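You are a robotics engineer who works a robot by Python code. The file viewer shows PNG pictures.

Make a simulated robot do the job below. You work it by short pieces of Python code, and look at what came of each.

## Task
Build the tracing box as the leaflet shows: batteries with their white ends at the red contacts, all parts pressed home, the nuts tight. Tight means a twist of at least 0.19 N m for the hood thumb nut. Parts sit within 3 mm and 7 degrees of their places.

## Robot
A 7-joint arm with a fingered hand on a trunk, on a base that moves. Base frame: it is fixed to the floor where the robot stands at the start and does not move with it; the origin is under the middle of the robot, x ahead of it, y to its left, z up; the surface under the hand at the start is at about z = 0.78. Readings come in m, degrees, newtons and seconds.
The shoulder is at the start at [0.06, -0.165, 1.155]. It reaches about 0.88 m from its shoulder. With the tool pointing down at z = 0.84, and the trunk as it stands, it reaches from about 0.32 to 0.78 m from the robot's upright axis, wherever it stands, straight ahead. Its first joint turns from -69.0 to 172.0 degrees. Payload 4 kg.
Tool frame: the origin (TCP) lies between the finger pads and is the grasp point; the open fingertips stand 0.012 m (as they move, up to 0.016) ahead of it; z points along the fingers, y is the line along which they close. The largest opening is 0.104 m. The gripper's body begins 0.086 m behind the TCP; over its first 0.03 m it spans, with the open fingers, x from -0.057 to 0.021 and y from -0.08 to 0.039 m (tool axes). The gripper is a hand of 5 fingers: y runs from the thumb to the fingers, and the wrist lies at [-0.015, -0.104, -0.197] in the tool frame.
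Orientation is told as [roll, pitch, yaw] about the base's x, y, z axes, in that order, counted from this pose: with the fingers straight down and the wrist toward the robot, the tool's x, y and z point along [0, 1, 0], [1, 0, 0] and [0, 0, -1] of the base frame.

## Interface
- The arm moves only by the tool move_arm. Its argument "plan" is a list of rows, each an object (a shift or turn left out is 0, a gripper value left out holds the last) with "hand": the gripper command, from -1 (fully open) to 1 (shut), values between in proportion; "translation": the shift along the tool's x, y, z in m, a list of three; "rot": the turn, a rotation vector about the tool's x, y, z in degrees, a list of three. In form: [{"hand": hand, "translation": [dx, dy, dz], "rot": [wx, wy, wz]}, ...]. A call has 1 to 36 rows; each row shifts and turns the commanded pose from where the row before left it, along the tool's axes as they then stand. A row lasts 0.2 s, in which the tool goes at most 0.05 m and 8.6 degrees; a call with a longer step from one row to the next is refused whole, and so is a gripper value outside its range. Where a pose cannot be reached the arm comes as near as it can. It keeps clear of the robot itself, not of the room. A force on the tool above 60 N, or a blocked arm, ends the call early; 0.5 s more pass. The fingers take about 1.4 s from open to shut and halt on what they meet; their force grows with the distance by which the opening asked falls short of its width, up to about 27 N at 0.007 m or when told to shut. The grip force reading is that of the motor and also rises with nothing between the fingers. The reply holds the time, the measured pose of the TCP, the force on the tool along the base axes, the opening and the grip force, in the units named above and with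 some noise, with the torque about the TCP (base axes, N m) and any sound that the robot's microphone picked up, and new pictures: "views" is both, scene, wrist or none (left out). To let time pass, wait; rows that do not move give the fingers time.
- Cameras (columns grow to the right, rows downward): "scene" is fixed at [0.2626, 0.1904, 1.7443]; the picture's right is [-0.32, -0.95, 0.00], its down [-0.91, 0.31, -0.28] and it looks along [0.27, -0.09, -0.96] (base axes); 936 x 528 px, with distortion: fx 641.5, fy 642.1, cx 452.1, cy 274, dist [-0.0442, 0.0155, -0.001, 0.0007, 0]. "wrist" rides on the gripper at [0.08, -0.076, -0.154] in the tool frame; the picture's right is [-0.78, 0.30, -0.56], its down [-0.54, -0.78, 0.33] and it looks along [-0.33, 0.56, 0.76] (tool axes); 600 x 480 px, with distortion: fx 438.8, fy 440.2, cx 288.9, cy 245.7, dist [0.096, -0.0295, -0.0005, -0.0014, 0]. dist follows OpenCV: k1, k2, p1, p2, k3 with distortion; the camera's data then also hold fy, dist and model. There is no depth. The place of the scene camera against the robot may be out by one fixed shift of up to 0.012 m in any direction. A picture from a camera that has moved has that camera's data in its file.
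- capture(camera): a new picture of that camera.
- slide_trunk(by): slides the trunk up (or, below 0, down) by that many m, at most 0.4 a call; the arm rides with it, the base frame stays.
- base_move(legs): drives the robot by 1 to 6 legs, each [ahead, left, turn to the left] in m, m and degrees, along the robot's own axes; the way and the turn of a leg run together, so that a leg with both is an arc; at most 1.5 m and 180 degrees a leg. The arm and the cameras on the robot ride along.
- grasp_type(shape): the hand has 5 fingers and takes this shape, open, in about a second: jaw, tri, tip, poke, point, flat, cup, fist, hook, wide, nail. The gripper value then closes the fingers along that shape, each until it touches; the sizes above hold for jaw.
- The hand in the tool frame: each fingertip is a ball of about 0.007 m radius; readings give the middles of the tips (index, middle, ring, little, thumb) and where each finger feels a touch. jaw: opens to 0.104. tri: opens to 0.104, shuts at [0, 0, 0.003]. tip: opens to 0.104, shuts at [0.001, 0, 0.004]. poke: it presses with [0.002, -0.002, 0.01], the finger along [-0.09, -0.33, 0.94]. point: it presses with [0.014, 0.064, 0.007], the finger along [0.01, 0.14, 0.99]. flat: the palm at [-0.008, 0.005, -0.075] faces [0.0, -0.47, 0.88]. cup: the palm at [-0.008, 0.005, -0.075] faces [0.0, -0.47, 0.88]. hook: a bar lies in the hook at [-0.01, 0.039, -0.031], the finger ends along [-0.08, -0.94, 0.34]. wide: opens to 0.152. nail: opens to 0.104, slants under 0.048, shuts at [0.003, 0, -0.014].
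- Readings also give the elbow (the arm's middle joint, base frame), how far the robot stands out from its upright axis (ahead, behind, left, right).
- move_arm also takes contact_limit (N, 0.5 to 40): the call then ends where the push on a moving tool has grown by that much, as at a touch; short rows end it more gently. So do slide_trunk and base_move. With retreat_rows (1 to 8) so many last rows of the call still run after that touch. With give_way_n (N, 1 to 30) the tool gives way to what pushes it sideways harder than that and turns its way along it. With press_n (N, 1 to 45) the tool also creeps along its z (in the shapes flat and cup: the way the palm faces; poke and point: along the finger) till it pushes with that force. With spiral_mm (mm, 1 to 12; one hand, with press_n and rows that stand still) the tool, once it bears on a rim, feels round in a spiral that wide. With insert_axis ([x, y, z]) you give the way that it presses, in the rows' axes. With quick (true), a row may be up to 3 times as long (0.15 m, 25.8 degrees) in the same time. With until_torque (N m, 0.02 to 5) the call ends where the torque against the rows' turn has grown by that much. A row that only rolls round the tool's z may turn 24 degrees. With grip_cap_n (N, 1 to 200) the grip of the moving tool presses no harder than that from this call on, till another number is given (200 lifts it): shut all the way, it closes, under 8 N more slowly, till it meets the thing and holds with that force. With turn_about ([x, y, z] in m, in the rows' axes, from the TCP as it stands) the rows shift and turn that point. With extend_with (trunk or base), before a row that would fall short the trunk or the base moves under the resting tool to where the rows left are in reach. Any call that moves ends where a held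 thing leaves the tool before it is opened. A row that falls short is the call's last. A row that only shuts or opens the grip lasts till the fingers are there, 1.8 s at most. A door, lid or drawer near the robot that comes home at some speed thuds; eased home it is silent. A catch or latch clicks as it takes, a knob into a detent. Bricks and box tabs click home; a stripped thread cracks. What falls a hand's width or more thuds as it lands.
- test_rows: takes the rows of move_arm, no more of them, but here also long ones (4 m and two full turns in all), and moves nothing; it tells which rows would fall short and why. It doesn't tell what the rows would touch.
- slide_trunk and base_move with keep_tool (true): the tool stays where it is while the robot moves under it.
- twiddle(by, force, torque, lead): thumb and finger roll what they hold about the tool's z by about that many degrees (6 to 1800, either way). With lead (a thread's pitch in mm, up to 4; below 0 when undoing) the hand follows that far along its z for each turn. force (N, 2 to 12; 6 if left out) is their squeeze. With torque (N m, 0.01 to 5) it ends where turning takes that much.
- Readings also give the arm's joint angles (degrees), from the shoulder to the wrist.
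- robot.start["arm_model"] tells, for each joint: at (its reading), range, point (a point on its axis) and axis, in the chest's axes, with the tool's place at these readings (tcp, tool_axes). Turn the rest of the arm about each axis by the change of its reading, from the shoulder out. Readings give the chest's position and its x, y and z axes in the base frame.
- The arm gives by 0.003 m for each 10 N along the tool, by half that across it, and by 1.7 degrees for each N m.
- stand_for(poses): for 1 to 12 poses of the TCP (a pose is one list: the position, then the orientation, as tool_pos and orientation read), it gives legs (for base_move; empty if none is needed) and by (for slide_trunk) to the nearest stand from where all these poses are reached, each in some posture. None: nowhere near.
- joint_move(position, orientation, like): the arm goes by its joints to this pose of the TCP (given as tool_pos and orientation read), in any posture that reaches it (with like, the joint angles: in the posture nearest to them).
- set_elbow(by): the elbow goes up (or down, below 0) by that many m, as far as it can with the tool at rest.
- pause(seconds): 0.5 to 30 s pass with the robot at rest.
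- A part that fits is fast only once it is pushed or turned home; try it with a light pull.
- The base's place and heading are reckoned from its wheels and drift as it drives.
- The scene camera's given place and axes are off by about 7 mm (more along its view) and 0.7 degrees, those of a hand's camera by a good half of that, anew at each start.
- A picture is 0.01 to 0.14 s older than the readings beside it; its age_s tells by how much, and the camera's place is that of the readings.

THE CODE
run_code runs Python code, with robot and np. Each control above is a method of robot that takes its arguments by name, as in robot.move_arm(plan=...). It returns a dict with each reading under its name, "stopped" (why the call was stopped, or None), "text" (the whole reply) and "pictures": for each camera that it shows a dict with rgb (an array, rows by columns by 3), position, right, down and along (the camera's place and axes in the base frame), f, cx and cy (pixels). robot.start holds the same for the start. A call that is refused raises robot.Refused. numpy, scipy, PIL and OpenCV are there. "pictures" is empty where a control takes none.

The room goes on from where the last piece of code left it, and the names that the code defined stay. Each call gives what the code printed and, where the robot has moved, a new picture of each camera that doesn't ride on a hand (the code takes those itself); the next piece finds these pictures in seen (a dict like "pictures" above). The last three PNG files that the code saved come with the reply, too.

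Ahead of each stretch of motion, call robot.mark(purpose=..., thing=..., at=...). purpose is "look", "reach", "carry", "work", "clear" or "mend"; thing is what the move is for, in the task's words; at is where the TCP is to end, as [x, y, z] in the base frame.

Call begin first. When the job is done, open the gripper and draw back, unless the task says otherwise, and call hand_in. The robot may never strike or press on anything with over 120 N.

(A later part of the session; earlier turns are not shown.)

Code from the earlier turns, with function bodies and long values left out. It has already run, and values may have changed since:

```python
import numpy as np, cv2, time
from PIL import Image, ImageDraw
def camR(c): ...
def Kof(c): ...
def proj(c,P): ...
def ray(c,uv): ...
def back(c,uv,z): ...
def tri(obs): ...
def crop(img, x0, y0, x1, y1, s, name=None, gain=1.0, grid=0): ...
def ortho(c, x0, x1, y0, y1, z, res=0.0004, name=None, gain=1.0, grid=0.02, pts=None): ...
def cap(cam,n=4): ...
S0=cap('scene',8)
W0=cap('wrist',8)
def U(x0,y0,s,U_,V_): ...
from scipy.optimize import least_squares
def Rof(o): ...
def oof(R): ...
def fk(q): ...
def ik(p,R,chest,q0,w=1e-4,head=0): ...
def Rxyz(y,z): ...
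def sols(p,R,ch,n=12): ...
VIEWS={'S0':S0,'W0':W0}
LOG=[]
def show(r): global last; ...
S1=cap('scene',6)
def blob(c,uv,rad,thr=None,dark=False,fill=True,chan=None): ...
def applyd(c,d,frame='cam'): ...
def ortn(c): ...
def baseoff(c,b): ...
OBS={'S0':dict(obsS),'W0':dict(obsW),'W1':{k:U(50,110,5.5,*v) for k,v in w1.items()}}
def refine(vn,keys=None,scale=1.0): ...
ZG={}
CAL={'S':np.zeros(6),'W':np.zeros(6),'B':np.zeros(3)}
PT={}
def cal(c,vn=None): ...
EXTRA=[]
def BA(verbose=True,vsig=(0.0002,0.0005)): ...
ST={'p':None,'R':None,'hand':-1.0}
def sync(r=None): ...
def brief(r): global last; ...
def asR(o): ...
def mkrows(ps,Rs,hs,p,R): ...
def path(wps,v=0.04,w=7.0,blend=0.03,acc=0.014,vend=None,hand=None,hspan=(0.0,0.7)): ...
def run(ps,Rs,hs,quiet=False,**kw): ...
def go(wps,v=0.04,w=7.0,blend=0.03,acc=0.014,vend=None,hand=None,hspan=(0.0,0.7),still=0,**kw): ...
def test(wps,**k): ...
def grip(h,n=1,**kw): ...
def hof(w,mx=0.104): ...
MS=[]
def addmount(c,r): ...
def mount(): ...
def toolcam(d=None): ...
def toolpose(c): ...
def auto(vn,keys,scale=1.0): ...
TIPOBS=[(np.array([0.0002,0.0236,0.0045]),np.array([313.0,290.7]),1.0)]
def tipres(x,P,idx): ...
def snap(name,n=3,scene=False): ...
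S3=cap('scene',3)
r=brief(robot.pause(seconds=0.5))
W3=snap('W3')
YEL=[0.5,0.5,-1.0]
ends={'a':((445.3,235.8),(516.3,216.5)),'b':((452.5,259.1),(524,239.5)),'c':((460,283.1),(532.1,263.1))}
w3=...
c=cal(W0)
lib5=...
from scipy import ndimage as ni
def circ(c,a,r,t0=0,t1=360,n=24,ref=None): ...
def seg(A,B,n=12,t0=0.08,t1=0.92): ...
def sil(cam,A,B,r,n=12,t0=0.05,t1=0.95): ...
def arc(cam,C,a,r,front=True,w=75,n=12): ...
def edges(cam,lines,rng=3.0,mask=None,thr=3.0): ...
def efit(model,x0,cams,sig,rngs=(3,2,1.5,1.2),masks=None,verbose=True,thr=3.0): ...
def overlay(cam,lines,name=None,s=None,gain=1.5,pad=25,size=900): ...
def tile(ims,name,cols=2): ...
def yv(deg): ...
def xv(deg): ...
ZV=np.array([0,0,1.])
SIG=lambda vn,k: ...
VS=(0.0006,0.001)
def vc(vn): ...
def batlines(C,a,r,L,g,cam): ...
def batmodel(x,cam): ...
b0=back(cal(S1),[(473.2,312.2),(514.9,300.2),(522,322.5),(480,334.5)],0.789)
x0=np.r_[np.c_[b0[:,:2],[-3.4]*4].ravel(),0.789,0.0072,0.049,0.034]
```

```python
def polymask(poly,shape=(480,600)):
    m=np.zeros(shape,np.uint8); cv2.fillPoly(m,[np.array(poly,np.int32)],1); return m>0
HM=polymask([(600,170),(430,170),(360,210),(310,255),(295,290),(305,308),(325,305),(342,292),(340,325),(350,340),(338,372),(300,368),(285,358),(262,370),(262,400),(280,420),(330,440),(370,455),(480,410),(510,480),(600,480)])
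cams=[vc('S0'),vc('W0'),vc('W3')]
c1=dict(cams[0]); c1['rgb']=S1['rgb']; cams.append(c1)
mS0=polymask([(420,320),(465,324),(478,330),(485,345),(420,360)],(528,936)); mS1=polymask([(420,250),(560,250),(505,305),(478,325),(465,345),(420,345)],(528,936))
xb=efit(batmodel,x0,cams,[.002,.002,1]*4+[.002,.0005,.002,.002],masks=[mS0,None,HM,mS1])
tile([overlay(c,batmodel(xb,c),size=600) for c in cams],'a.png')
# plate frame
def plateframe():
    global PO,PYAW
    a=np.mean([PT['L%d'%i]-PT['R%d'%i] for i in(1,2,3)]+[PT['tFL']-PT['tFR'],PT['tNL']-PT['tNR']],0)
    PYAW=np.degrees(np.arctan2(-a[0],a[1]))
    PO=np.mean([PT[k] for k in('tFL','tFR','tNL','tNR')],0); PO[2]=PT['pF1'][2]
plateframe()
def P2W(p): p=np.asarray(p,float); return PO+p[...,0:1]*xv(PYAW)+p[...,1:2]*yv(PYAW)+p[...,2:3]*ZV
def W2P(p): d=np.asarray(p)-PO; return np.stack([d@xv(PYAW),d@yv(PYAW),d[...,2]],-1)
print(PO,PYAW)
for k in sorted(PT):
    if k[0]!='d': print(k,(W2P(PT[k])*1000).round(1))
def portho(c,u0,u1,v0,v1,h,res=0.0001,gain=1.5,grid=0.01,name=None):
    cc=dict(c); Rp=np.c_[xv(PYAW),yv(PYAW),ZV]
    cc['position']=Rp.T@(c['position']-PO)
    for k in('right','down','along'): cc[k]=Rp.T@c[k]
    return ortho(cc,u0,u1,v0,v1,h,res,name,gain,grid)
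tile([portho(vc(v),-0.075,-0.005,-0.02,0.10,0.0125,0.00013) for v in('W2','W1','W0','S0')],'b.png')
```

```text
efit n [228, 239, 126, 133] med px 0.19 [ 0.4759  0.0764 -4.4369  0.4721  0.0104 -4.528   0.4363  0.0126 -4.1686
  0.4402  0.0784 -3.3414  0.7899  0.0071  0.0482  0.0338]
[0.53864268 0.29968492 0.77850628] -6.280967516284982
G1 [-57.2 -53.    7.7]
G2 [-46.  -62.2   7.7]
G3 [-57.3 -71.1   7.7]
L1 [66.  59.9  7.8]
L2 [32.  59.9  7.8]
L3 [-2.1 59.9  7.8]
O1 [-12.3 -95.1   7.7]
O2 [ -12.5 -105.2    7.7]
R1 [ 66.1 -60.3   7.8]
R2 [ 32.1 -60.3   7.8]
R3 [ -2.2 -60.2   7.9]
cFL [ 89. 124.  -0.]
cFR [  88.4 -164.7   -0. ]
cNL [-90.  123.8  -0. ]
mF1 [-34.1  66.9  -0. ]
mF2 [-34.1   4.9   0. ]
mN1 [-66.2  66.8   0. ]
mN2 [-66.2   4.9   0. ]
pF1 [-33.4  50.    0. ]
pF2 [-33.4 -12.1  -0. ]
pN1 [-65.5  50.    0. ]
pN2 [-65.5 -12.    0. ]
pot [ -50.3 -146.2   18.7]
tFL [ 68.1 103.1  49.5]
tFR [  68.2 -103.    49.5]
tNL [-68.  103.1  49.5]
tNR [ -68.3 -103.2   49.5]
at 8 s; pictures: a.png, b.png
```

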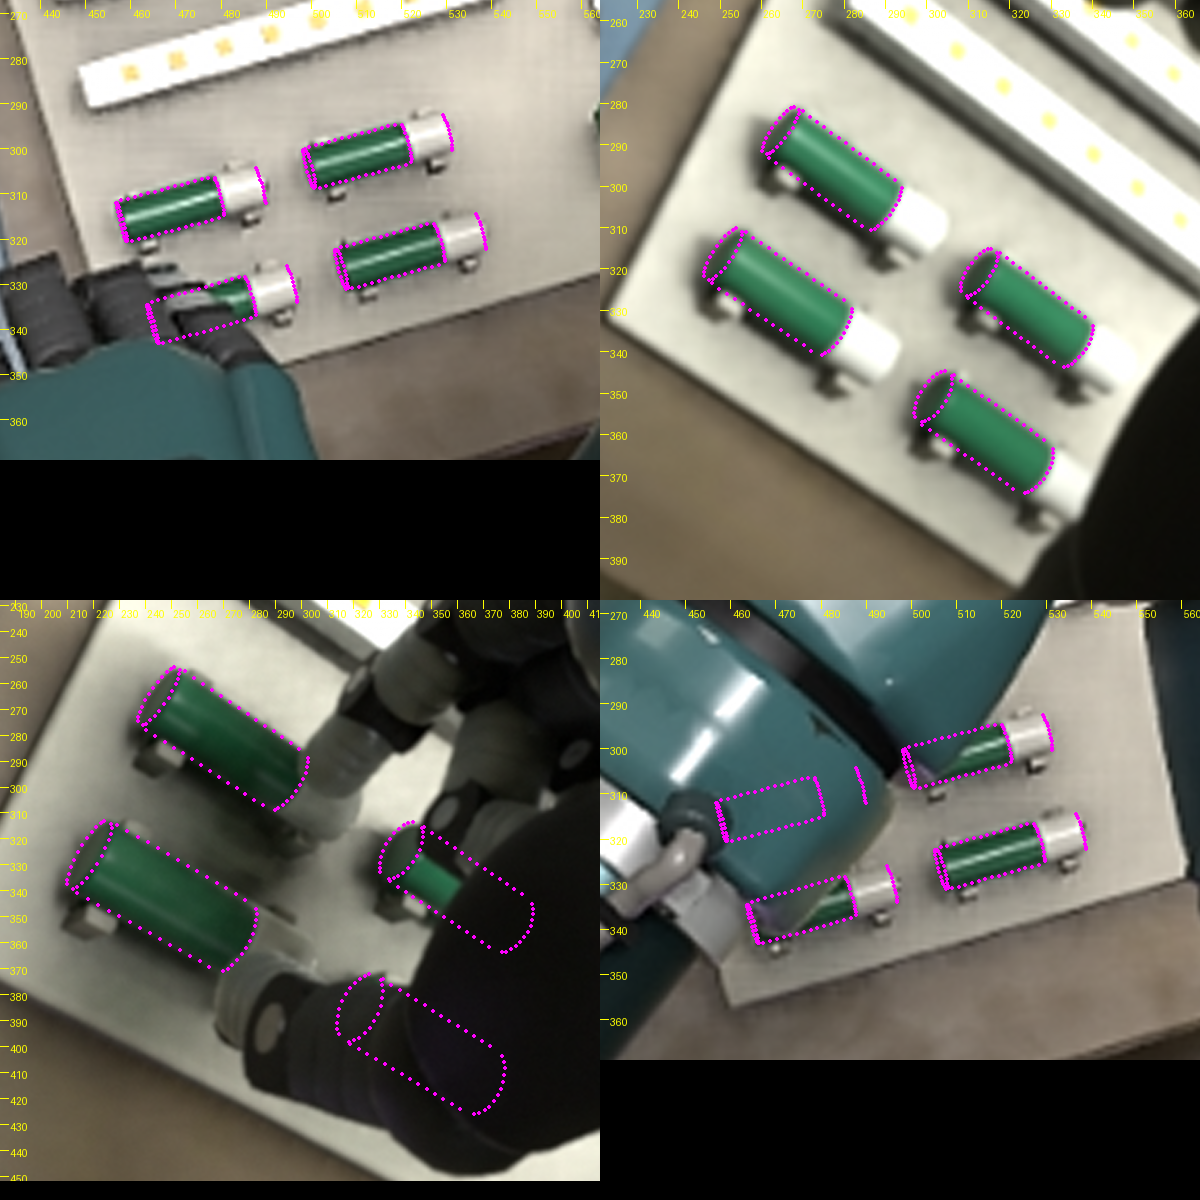

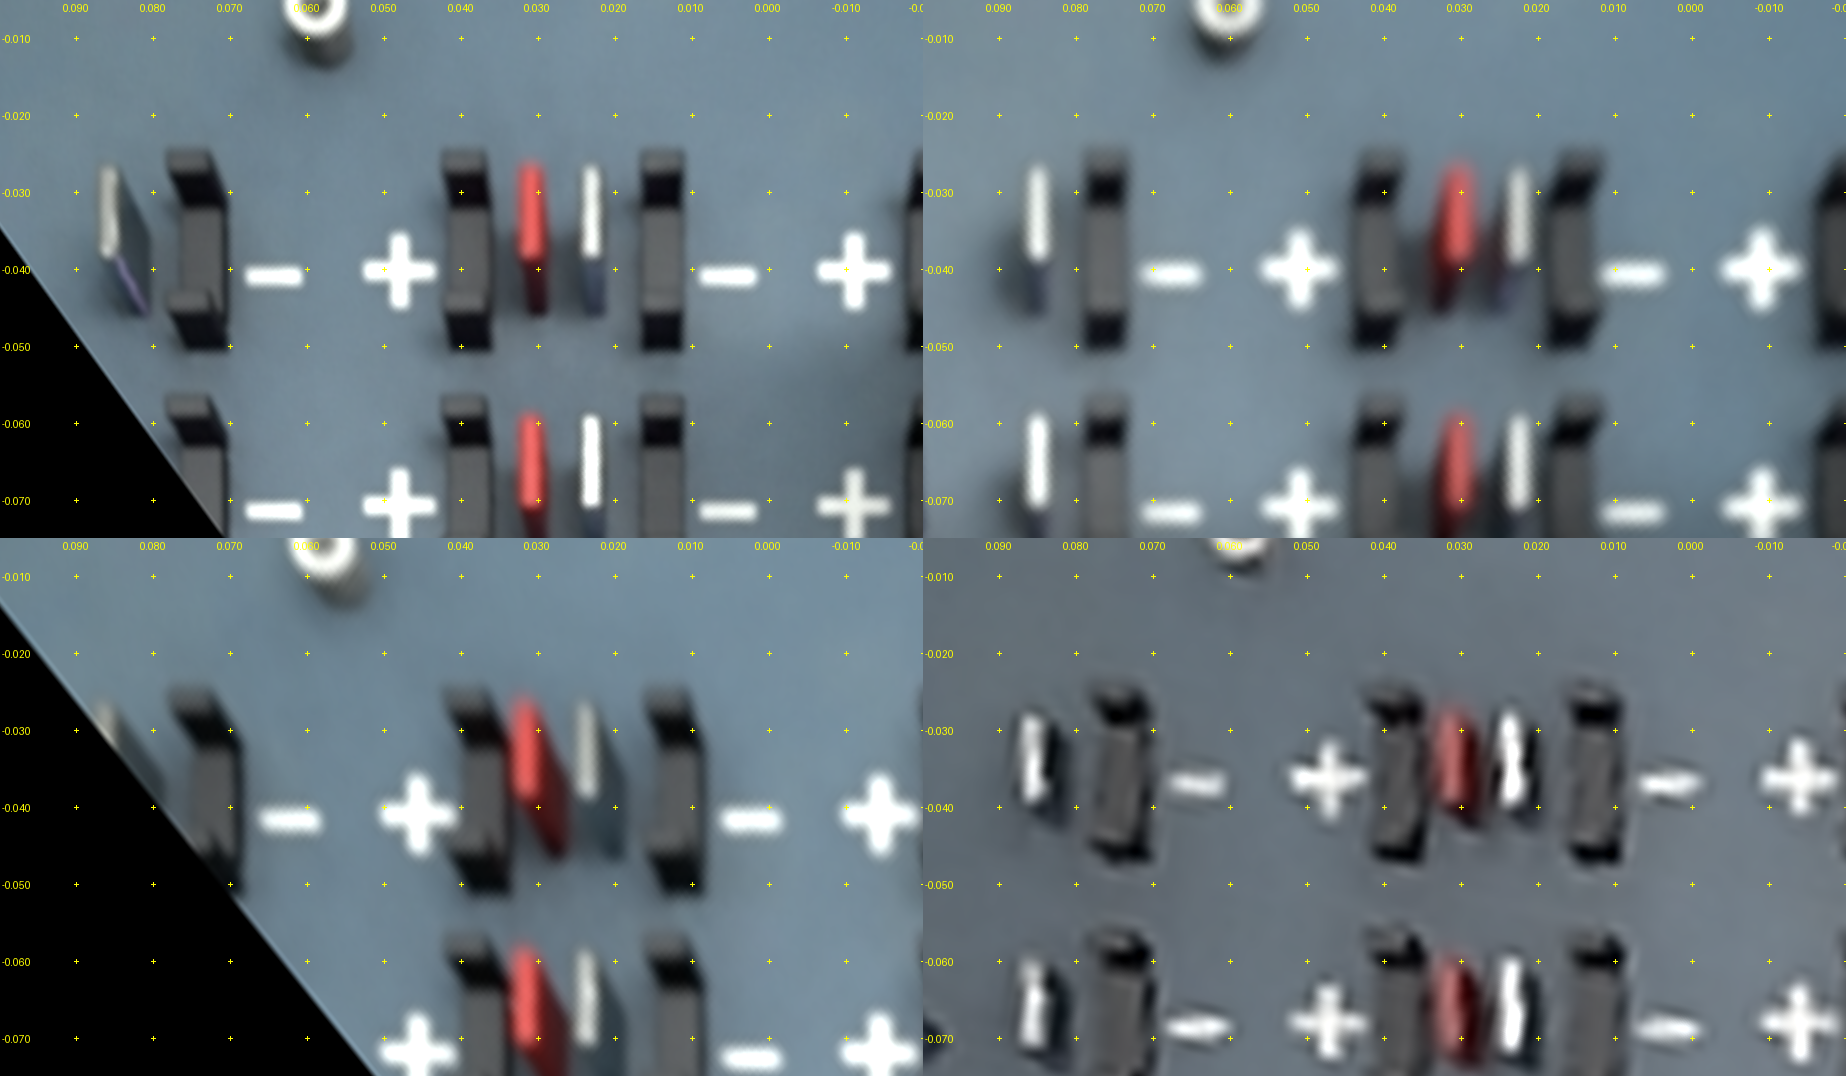

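```python
print('table left edge',back(vc('W1'),[(0,236),(100,137),(165,72)],0.7745).round(3), back(vc('S0'),[(234,455),(203,280)],0.7745).round(3))
print('wall at floor',back(vc('S0'),[(318,442),(333,527)],0.0).round(3))
def camtool(c):
    # tool pose from a corrected camera
    tc=toolcam(); R=camR(c).T@camR(tc); return c['position']-R@tc['position'],R
def setpose(c):
    p,R=camtool(c); print('tool in map',p.round(4),oof(R).round(2),' reading-map mm',((np.array(last['tool_pos'])-p)*1000).round(1)); ST['p']=p;ST['R']=R
setpose(vc('W3'))
BAT=[np.array([xb[3*i],xb[3*i+1],xb[12]]) for i in range(4)]
tgt=BAT[3]+[0,0,0.0042]
r=go([(tgt+[0,0,0.02],-3.4),(tgt,-3.4)],v=0.02,acc=0.007,blend=0.01,hand=hof(0.022),hspan=(0,0.4),still=1)
W4=snap('W4',2)
crop(W4['rgb'],0,0,600,480,3,'a.png',gain=1.3,grid=20)
```

```text
table left edge [[0.45  0.474 0.774]
 [0.576 0.466 0.774]
 [0.694 0.458 0.774]] [[0.394 0.477 0.774]
 [0.669 0.458 0.774]]
wall at floor [[0.452 0.492 0.   ]
 [0.236 0.515 0.   ]]
tool in map [0.4394 0.079  0.8308] [ 0.34  0.05 -3.33]  reading-map mm [-0.1  1.5  0. ]
time_s: 9.2 | tool_pos: [0.4409, 0.0807, 0.799] | orientation: [0.0, -0.1, -3.3] | wrist_force: [-4.9, 0.8, 18.8] | torque: [0.02, 0.08, 0.01] | opening: 0.0204 | gripper_force: 0.0 | fingertips: [[0.001, 0.0124, 0.0028], [-0.0091, -0.0044, -0.0471], [-0.0249, -0.0074, -0.0545], [-0.0358, -0.0078, -0.0619], [0.0002, -0.016, 0.0019]] | touch: [[0.0016, 0.0279, -0.007], -, -, -, [0.0018, -0.0166, 0.0095]] | joint angles: [89.3, 41.4, -125.5, 136.7, 25.7, -80.1, 115.6] | elbow: [0.3769, -0.2157, 1.1336] | joints allow a turn about the tool's z of: [70.0, -60.0]
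   err mm [0.7 2.3 4.9] deg [-0.01 -0.1   0.1 ] stopped: None
mount [ 0.0793 -0.0763 -0.1535] [0.15 0.01 0.05]
at 10 s; pictures: scene, a.png
```

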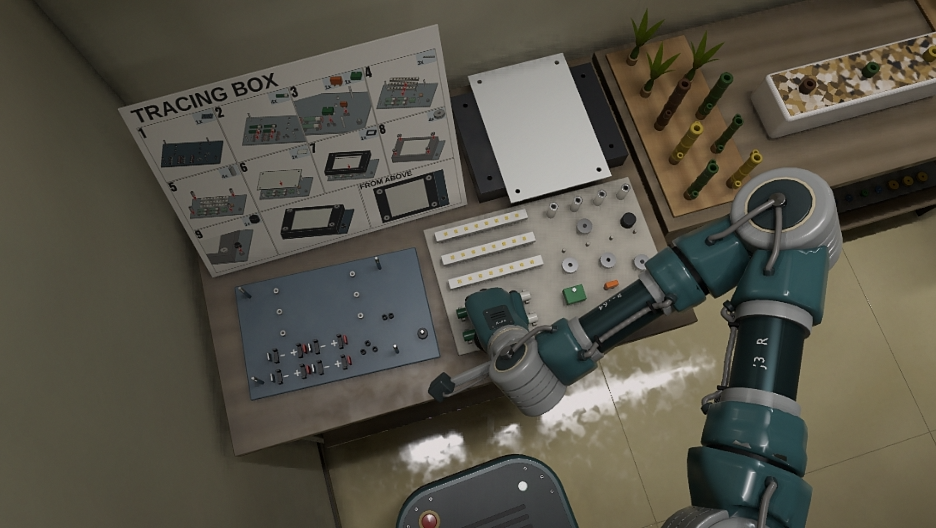

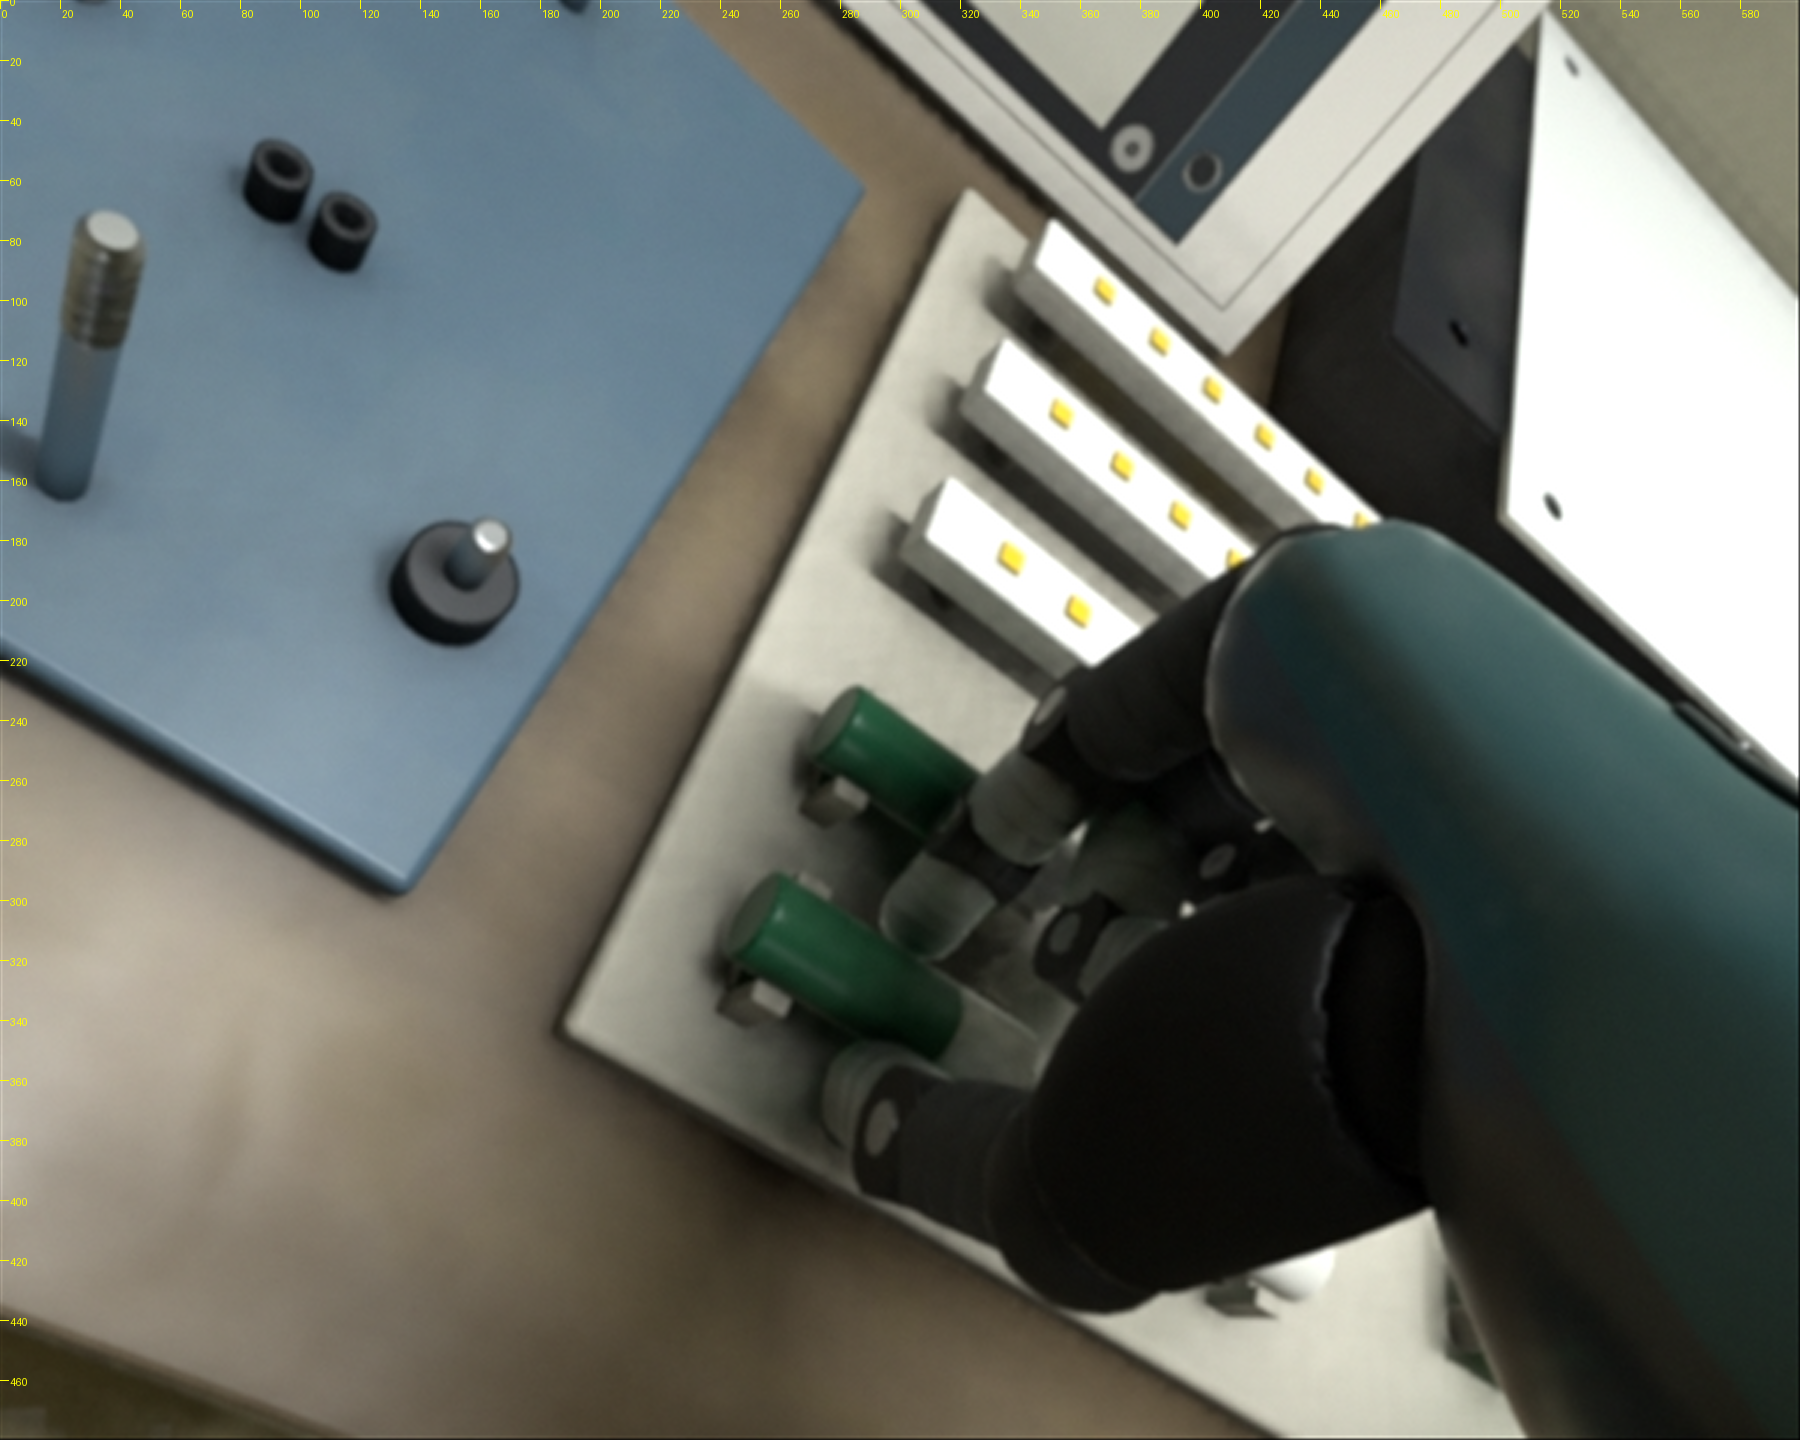

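```python
S4=cap('scene',4); VIEWS['S4']=S4
def shifts(A,B,pts,rad=8):
    out={}
    for k,(u,v) in pts.items():
        u=int(round(u));v=int(round(v))
        a=A['rgb'][v-rad:v+rad+1,u-rad:u+rad+1].mean(2).astype(np.float32); b=B['rgb'][v-rad-8:v+rad+9,u-rad-8:u+rad+9].mean(2).astype(np.float32)
        m=cv2.matchTemplate(b,a,cv2.TM_CCOEFF_NORMED); j,i=np.unravel_index(m.argmax(),m.shape)
        Wm=np.float32([[1,0,i],[0,1,j]])
        try: cc,Wm=cv2.findTransformECC(a,b,Wm,cv2.MOTION_TRANSLATION,(3,50,1e-5),None,1)
        except Exception: cc=m.max()
        out[k]=(round(float(Wm[0,2]-8),2),round(float(Wm[1,2]-8),2),round(float(cc),2))
    return out
REFS={'matFL':(425,233),'da0':(445,236),'da7':(516,216),'dc0':(460,283),'sp1':(552,208),'sp4':(624,188),'knob':(628,220),'nut':(570,265),'green':(575,294),'L1':(276,290),'pot':(422,332),'diff':(517,190),'hood':(489,177),'leaf':(447,200)}
print(shifts(S3,S4,REFS))
crop(W4['rgb'],220,210,400,410,8,'a.png',gain=2.2,grid=10)
```

```text
{'matFL': (-0.07, -2.52, 0.99), 'da0': (-0.02, -2.37, 0.98), 'da7': (-0.06, -1.57, 0.97), 'dc0': (-0.79, -2.35, 0.98), 'sp1': (0.18, -1.28, 0.92), 'sp4': (0.33, -0.68, 0.96), 'knob': (-0.01, -0.62, 0.99), 'nut': (-0.51, -1.37, 0.96), 'green': (-0.7, -1.38, 0.95), 'L1': (-0.01, 0.01, 1.0), 'pot': (-0.0, -0.01, 1.0), 'diff': (-0.0, 0.01, 1.0), 'hood': (0.01, 0.01, 1.0), 'leaf': (-0.02, 0.0, 1.0)}
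at 10 s; pictures: a.png
```

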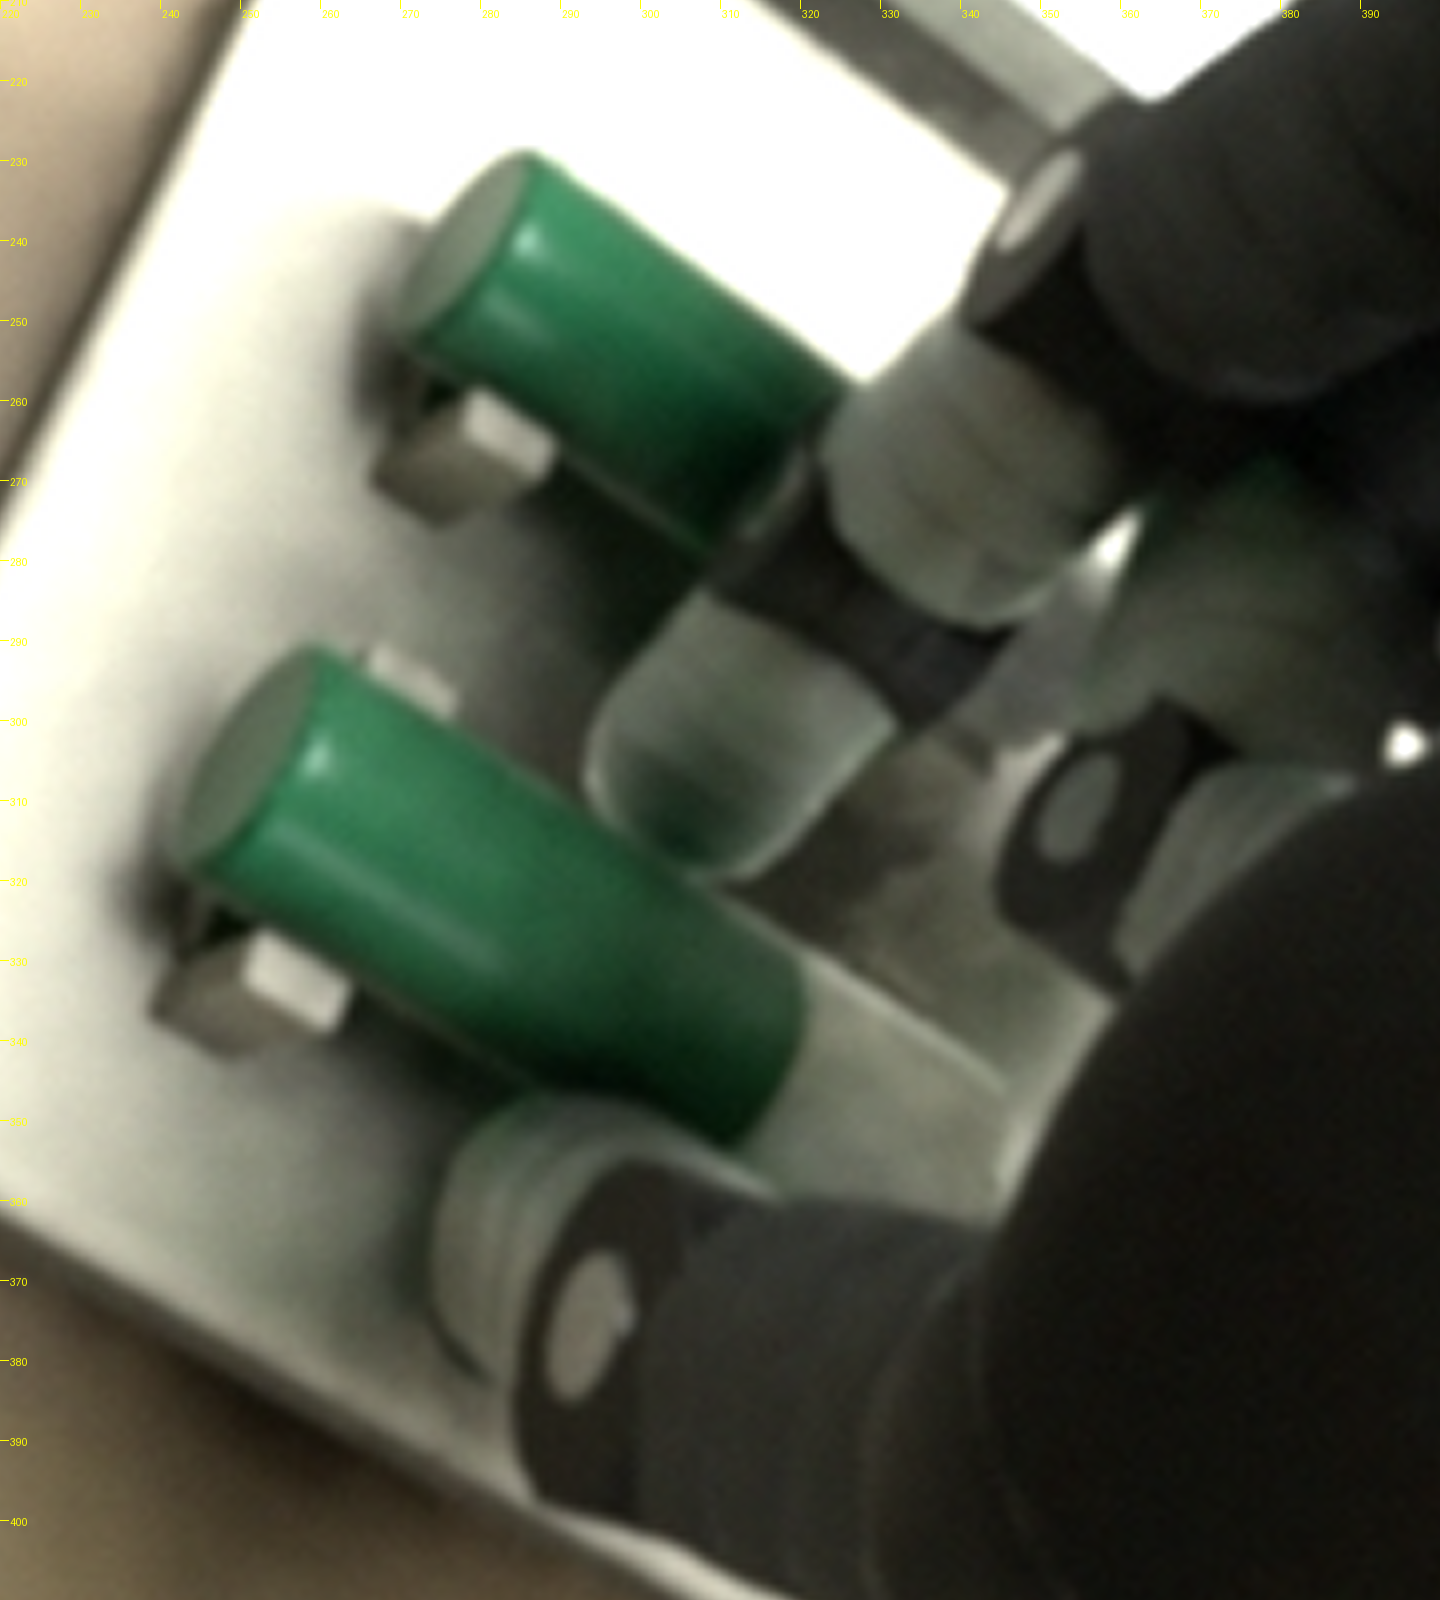

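```python
tile([crop(W0['rgb'],285,175,310,200,18,grid=5),crop(W0['rgb'],212,320,237,345,18,grid=5),crop(W3['rgb'],282,80,307,105,18,grid=5),crop(W3['rgb'],148,348,173,373,18,grid=5),
      crop(S0['rgb'],415,222,440,247,18,grid=5),crop(S1['rgb'],448,342,473,367,18,grid=5),crop(W4['rgb'],310,52,335,77,18,grid=5),crop(W4['rgb'],176,330,201,355,18,grid=5)],'a.png',cols=4)
crop(W0['rgb'],300,200,400,280,14,'b.png',gain=2.5,grid=5)
```

```text
at 10 s; pictures: a.png, b.png
```

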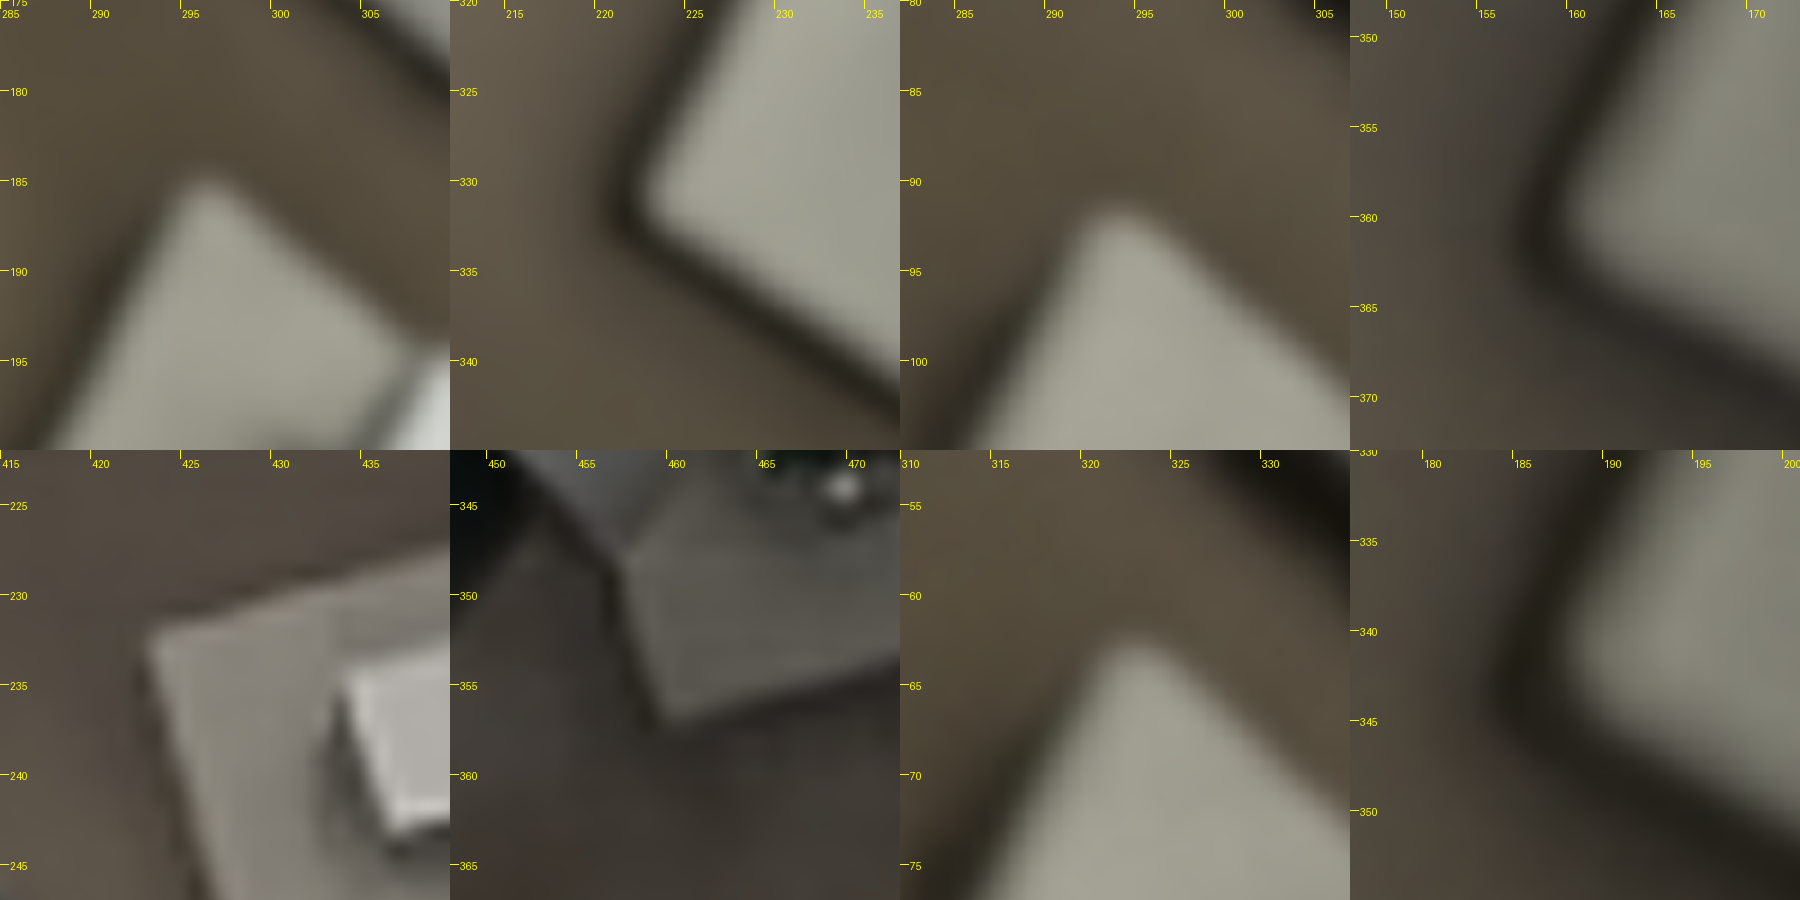

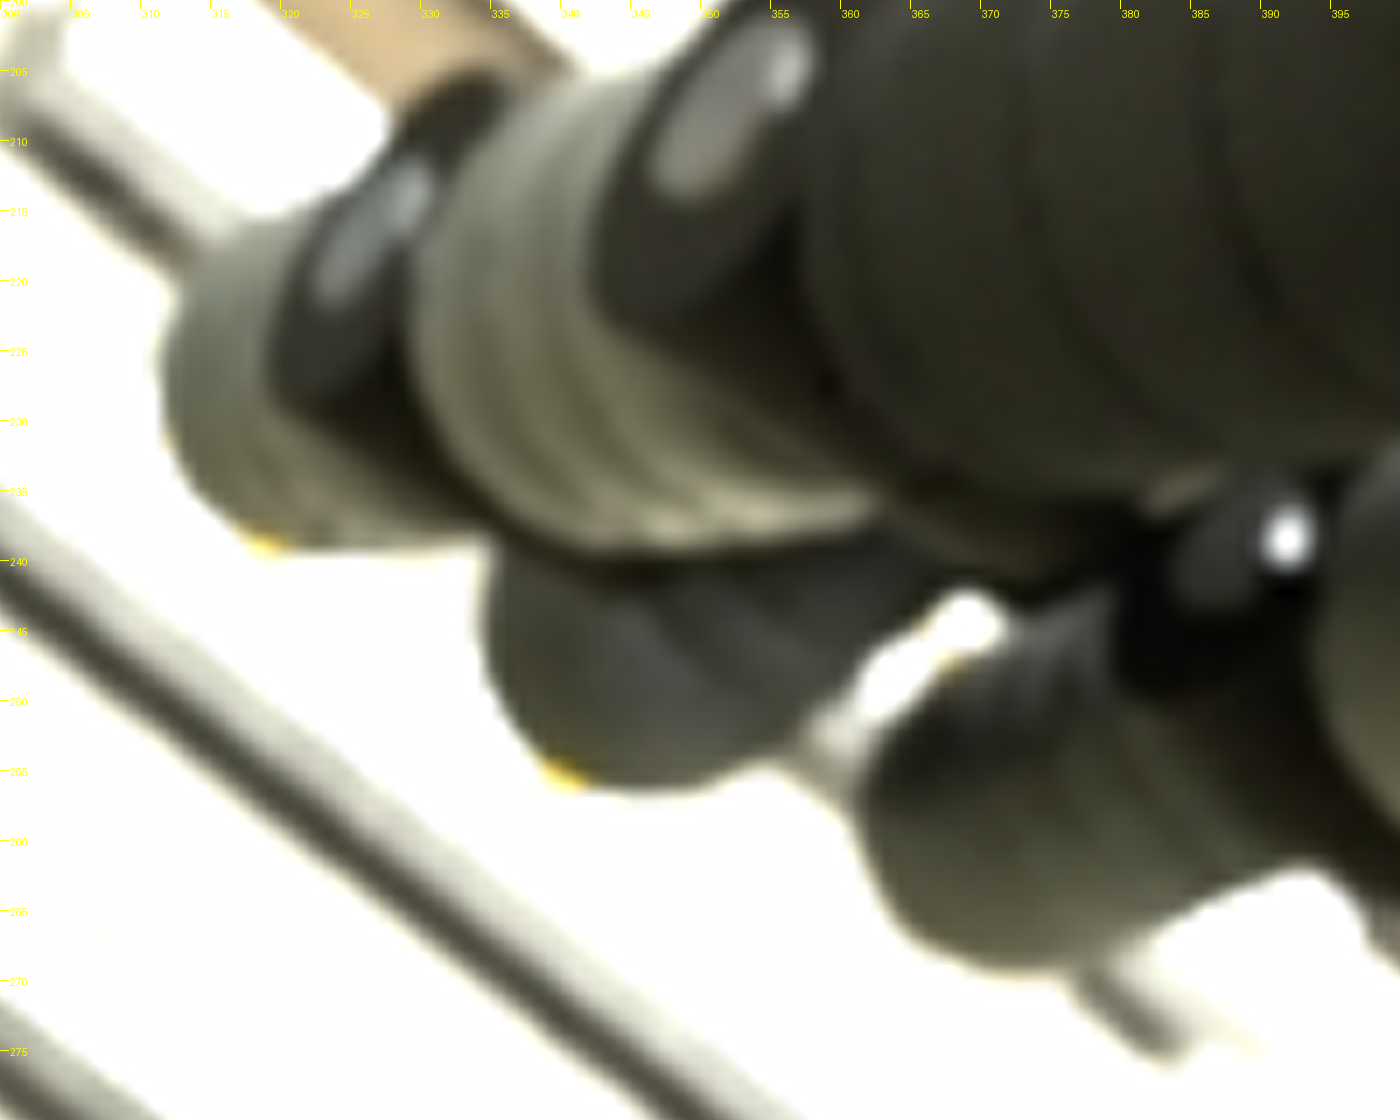

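```python
src=open('lib3.py').read()
OBS['W0'].update(cmF=(296.0,184.2),cmN=(222.6,331.4)); OBS['W3'].update(cmF=(293.6,90.5),cmN=(159.4,361.0)); OBS['S0'].update(cmF=(423.1,232.1),cmN=(459.7,357.2))
ZG['cmF']=ZG['cmN']='mat'
OBS['W4']={'tNR':blob(W4,U(0,0,3,113,230),14),'pot':blob(W4,U(0,0,3,490,536),10),'O1':U(0,0,3,282,161),'O2':U(0,0,3,347,214),'cFR':U(0,0,3,867,188)}
OBS['S4']={}
w4={'a0':(1105,290),'a1':(1160,341),'a2':(1213,389),'a3':(1264,435),'a4':(1314,480),'b0':(1061,412),'b1':(1122,465),'b2':(1180,515),'c0':(1011,557),'c1':(1078,611)}
for k,v in w4.items():
    OBS['W4']['e'+k]=blob(W4,blob(W4,U(0,0,3,*v),8,chan=YEL),8,chan=YEL); ZG['e'+k]='led'
    OBS['S4']['e'+k]=blob(S4,blob(S4,np.array(OBS['S0']['d'+k])+[0,-2],3.3,chan=YEL),3.3,chan=YEL)
ft=robot.start['fingertips']
TIPOBS[:]=[(np.array([0.0002,0.0236,0.0045]),np.array([313.0,290.7]),0.7),(np.array(ft[0]),np.array([323.5,227]),0.7),(np.array(ft[1]),np.array([346.5,244.5]),0.7),(np.array(ft[2]),np.array([373.3,257.7]),0.7),(np.array([0.001,0.0124,0.0028]),np.array([306.8,306.4]),0.7)]
import inspect
PRW=np.array([0.005,0.005,0.012])
def BA(verbose=True,vsig=(0.0006,0.001)):
    names=sorted({k for v in OBS.values() for k in v if sum(k in o for o in OBS.values())>=2})
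    wv=[v for v in OBS if v[0]=='W']
    for k in names:
        if k not in PT:
            vs=[v for v in OBS if k in OBS[v]]
            PT[k]=back(cal(VIEWS[vs[-1]],vs[-1]),np.array(OBS[vs[-1]][k]),0.80)
    x0=np.r_[CAL['S'],CAL['W'],CAL['B'],np.zeros(6*len(wv)),np.concatenate([PT[k] for k in names])]
    base={v:{k:x for k,x in ortn(VIEWS[v]).items() if k!='rgb'} for v in OBS}
    idx={k:i for i,k in enumerate(names)}; o0=15+6*len(wv)
    pre={v:([idx[k] for k in OBS[v] if k in idx],np.array([OBS[v][k] for k in OBS[v] if k in idx]),np.array([SIG(v,k) for k in OBS[v] if k in idx])) for v in OBS}
    groups={}
    for k in names:
        if k in ZG: groups.setdefault(ZG[k],[]).append(idx[k])
    def cams(x):
        o={}
        for v in OBS:
            if v[0]=='S': o[v]=applyd(base[v],x[:6])
            else:
                j=wv.index(v); c=applyd(base[v],x[6:12]+x[15+6*j:21+6*j])
                o[v]=baseoff(c,x[12:15]) if v=='W0' else c
        return o
    def f(x):
        P=x[o0:].reshape(-1,3); cs=cams(x); r=[]
        for v in OBS:
            i,uv,sg=pre[v]
            if len(i): r.append(((proj(cs[v],P[i])-uv)/sg[:,None]).ravel())
        for g,i in groups.items(): r.append((P[i,2]-P[i,2].mean())/0.0001)
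        r+= [x[:3]/np.array([.01,.01,.02]),x[3:6]/0.012,x[6:9]/PRW,x[9:12]/0.007,x[12:15]/np.array([0.003,0.003,0.005])]
        r.append((x[15:o0].reshape(-1,6)/np.repeat(vsig,3)).ravel())
        for e in EXTRA: r.append(np.atleast_1d(e(x,P,idx,cs)))
        return np.concatenate(r)
    s=least_squares(f,x0,x_scale=0.001,loss='soft_l1',f_scale=2.0)
    x=s.x; CAL['S']=x[:6];CAL['W']=x[6:12];CAL['B']=x[12:15]
    P=x[o0:].reshape(-1,3); cov=np.linalg.pinv(s.jac.T@s.jac); sd=np.sqrt(np.diag(cov))
    for k in names: PT[k]=P[idx[k]]
    cs=cams(x); CAL['cams']=cs
    print('S',(x[:3]*1000).round(1),np.degrees(x[3:6]).round(2),'W',(x[6:9]*1000).round(2),np.degrees(x[9:12]).round(2),'+-',(sd[6:9]*1000).round(2),np.degrees(sd[9:12]).round(2),'B',(x[12:14]*1000).round(1),np.degrees(x[14]).round(2))
    for v in OBS:
        i,uv,sg=pre[v]
        if not len(i): continue
        e=proj(cs[v],P[i])-uv; n=np.linalg.norm(e,axis=1); ex=''
        if v in wv: j=wv.index(v); ex=f'{(x[15+6*j:18+6*j]*1000).round(2)} {np.degrees(x[18+6*j:21+6*j]).round(3)}'
        print(v,len(i),'rms %.2f'%np.sqrt((n**2).mean()),'worst',names[i[n.argmax()]],n.max().round(2),ex)
    print('extra',[np.round(e(x,P,idx,cs),1) for e in EXTRA])
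    if verbose:
        for k in names: print(k,PT[k].round(4),(sd[o0+3*idx[k]:o0+3*idx[k]+3]*1000).round(1))
def tipres(x,P,idx,cs):
    c=toolcam(x[6:12]); return np.concatenate([(proj(c,p)-uv)/s for p,uv,s in TIPOBS])
def touchres(x,P,idx,cs):
    tc=toolcam(x[6:12]); c=cs['W4']; R=camR(c).T@camR(tc); p=c['position']-R@tc['position']
    return ((p+R@np.array([0.0018,-0.0166,0.0095]))[2]-P[idx['cmN'],2])/0.0005
EXTRA[:]=[tipres]
BA(False); print(PT['cmN'],PT['pF1'],PT['da0'])
EXTRA[:]=[tipres,touchres]
BA(False); print(PT['cmN'],PT['pF1'],PT['da0']); plateframe(); print(PO,PYAW)
p,R=camtool(vc('W4')); print(p,oof(R))
```

```text
S [-0.1 -3.7 -1.6] [0.46 0.29 0.63] W [ -7.26  -3.26 -12.78] [-0.1  -0.18  0.14] +- [0.49 0.52 2.09] [0.12 0.12 0.16] B [ 0.3 -0.2] 0.19
S0 49 rms 0.18 worst cmF 0.61 
W0 33 rms 0.15 worst cFR 0.47 [ 0.11 -0.07 -0.13] [0.02  0.004 0.002]
W1 21 rms 0.28 worst cFL 0.75 [-0.31  0.24 -0.19] [-0.02  -0.01   0.015]
W2 20 rms 0.26 worst O1 0.64 [ 0.39 -0.04  0.24] [-0.003  0.007 -0.013]
W3 18 rms 0.28 worst pot 0.91 [-0.6  -0.13  0.59] [-0.007 -0.037  0.013]
W4 15 rms 0.36 worst pot 1.06 [ 0.35 -0.01 -0.49] [ 0.007  0.032 -0.013]
S4 10 rms 0.03 worst ec0 0.06 
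extra [array([-0.7, -2.5, -0.9,  1.1,  0.5, -0.4,  0.8,  0.2,  0.3,  0.8])]
[0.4132333  0.12366694 0.78641953] [0.50473276 0.35812614 0.78731504] [0.5981899  0.0813725  0.80520057]
S [-0.  -3.5 -2.6] [0.41 0.24 0.64] W [ -7.37  -3.36 -14.84] [-0.1  -0.19  0.14] +- [0.49 0.52 1.45] [0.12 0.12 0.16] B [ 0.5 -0.2] 0.19
S0 49 rms 0.19 worst cmF 0.6 
W0 33 rms 0.16 worst cmF 0.49 [ 0.07 -0.05 -0.07] [ 0.018 -0.     0.002]
W1 21 rms 0.28 worst tNR 0.76 [-0.24  0.25 -0.13] [-0.022 -0.006  0.015]
W2 20 rms 0.26 worst O1 0.66 [ 0.44 -0.01  0.21] [-0.006  0.009 -0.014]
W3 18 rms 0.28 worst pot 0.91 [-0.64 -0.14  0.52] [-0.002 -0.04   0.013]
W4 15 rms 0.36 worst pot 1.03 [ 0.31 -0.05 -0.54] [ 0.014  0.036 -0.013]
S4 10 rms 0.03 worst ec0 0.06 
extra [array([-0.5, -2.8, -0.9,  1.6,  0.3, -0.1,  0.2,  0.3,  0.6,  0.3]), np.float64(0.3)]
[0.41182907 0.12499467 0.78922102] [0.50351935 0.3590029  0.7891089 ] [0.59680096 0.08253106 0.80698257]
[0.53130045 0.30562324 0.7891089 ] -6.291009633162156
[0.44101183 0.07947962 0.79896048] [ 0.03387653 -0.26034614 -3.25522124]
at 10 s; pictures: none, as the robot has not moved
```

```python
BR,BL,BG=0.0071,0.0482,0.0338
def bat2(x,cam):
    return batlines(np.array([x[0],x[1],x[6]]),yv(x[2]),BR,BL,BG,cam)+batlines(np.array([x[3],x[4],x[6]]),yv(x[5]),BR,BL,BG,cam)
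xb=efit(batmodel,xb+np.r_[[-0.0075,0.006,0]*4,0.0105,0,0,0],[vc('S0'),vc('W0'),vc('W3')],[.002,.002,1]*4+[.002,.0005,.002,.002],masks=[mS0,None,HM])
BR,BL,BG=xb[13:16]
HM4=polymask([(600,170),(430,170),(360,215),(322,255),(290,300),(298,322),(318,324),(345,292),(342,325),(350,340),(342,362),(315,358),(295,343),(272,352),(270,385),(285,405),(330,440),(370,455),(480,410),(510,480),(600,480)])
x4=efit(bat2,[xb[9]+.0035,xb[10]+.002,-4,xb[0]+.0035,xb[1]+.002,-4.5,xb[12]],[vc('W4')],[.002,.002,1,.002,.002,1,.0001],masks=[HM4],rngs=(4,3,2,1.5))
overlay(vc('W4'),bat2(x4,vc('W4')),'a.png')
p,R=camtool(vc('W4')); print(R.T@(np.array([x4[0],x4[1],x4[6]])-p),R.T@(np.array([x4[3],x4[4],x4[6]])-p))
```

```text
efit n [231, 239, 126] med px 0.20 [ 0.4685  0.0826 -4.5316  0.4647  0.0168 -4.817   0.4289  0.0189 -4.3058
  0.4327  0.0846 -3.6893  0.8005  0.007   0.0481  0.0337]
efit n [88] med px 0.24 [ 0.4363  0.0855 -5.5424  0.4722  0.0832 -6.006   0.8005]
[ 0.00578475 -0.00500774 -0.00156501] [ 0.0054473   0.03096301 -0.00140176]
at 10 s; pictures: a.png
```

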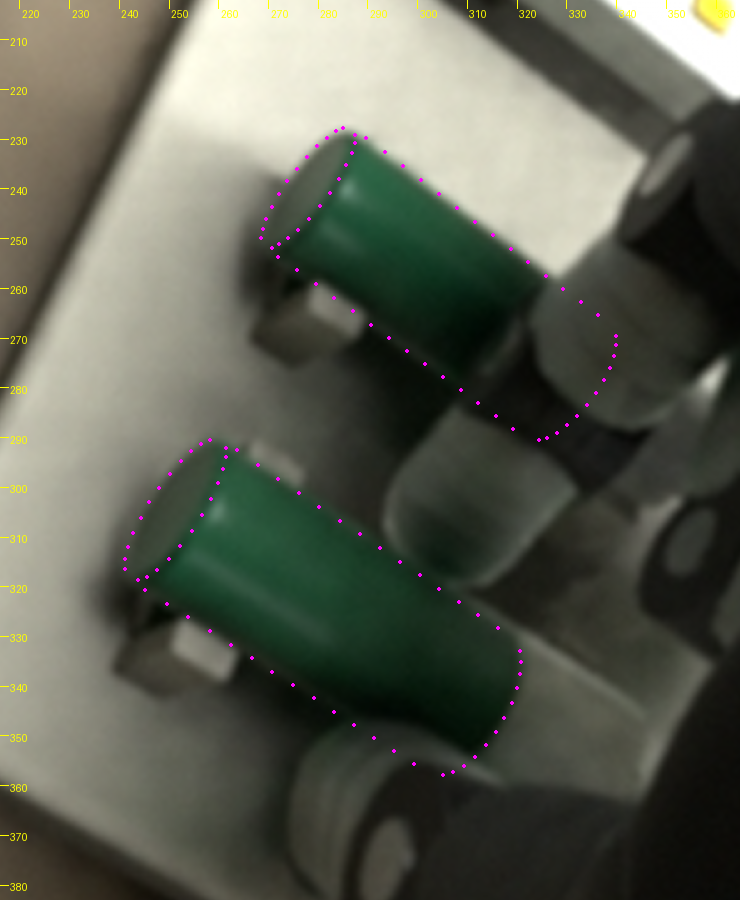

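```python
robot.mark(purpose='mend',thing='battery (centre the pinch after touching the mat)',at=[0.4365,0.085,0.805])
setpose(vc('W4'))
tgt=np.array([0.4366,0.0850,0.8055])
r=run([ST['p']+[-0.002,0,0.005],tgt,tgt],[Rof([0,0,-4.0])]*3,[None]*3)
W5=snap('W5',2)
print(camtool(cal(W5))[0])
crop(W5['rgb'],220,210,400,410,6,'a.png',gain=2.0,grid=10)
```

```text
tool in map [0.441  0.0795 0.799 ] [ 0.03 -0.26 -3.26]  reading-map mm [-0.1  1.2  0. ]
time_s: 10.7 | tool_pos: [0.4386, 0.0834, 0.8009] | orientation: [-0.3, 0.2, -4.2] | wrist_force: [-1.4, -1.7, 4.4] | torque: [-0.03, -0.09, -0.04] | opening: 0.0231 | gripper_force: 0.0 | fingertips: [[-0.0013, 0.0245, 0.0053], [-0.0091, -0.0044, -0.0471], [-0.0249, -0.0074, -0.0545], [-0.0358, -0.0078, -0.0619], [-0.0001, -0.0196, 0.0032]] | touch: [[0.0016, 0.0284, 0.012], -, -, -, -] | joint angles: [88.8, 40.1, -124.4, 137.2, 26.9, -82.4, 116.7] | elbow: [0.3802, -0.2083, 1.1286] | joints allow a turn about the tool's z of: [70.0, -60.0]
   err mm [ 2.  -1.6 -4.6] deg [-0.28  0.22 -0.2 ] stopped: None
mount [ 0.0806 -0.0763 -0.1547] [-0.04  0.09  0.23]
[0.43842404 0.08315736 0.80127858]
at 11 s; pictures: scene, a.png
```

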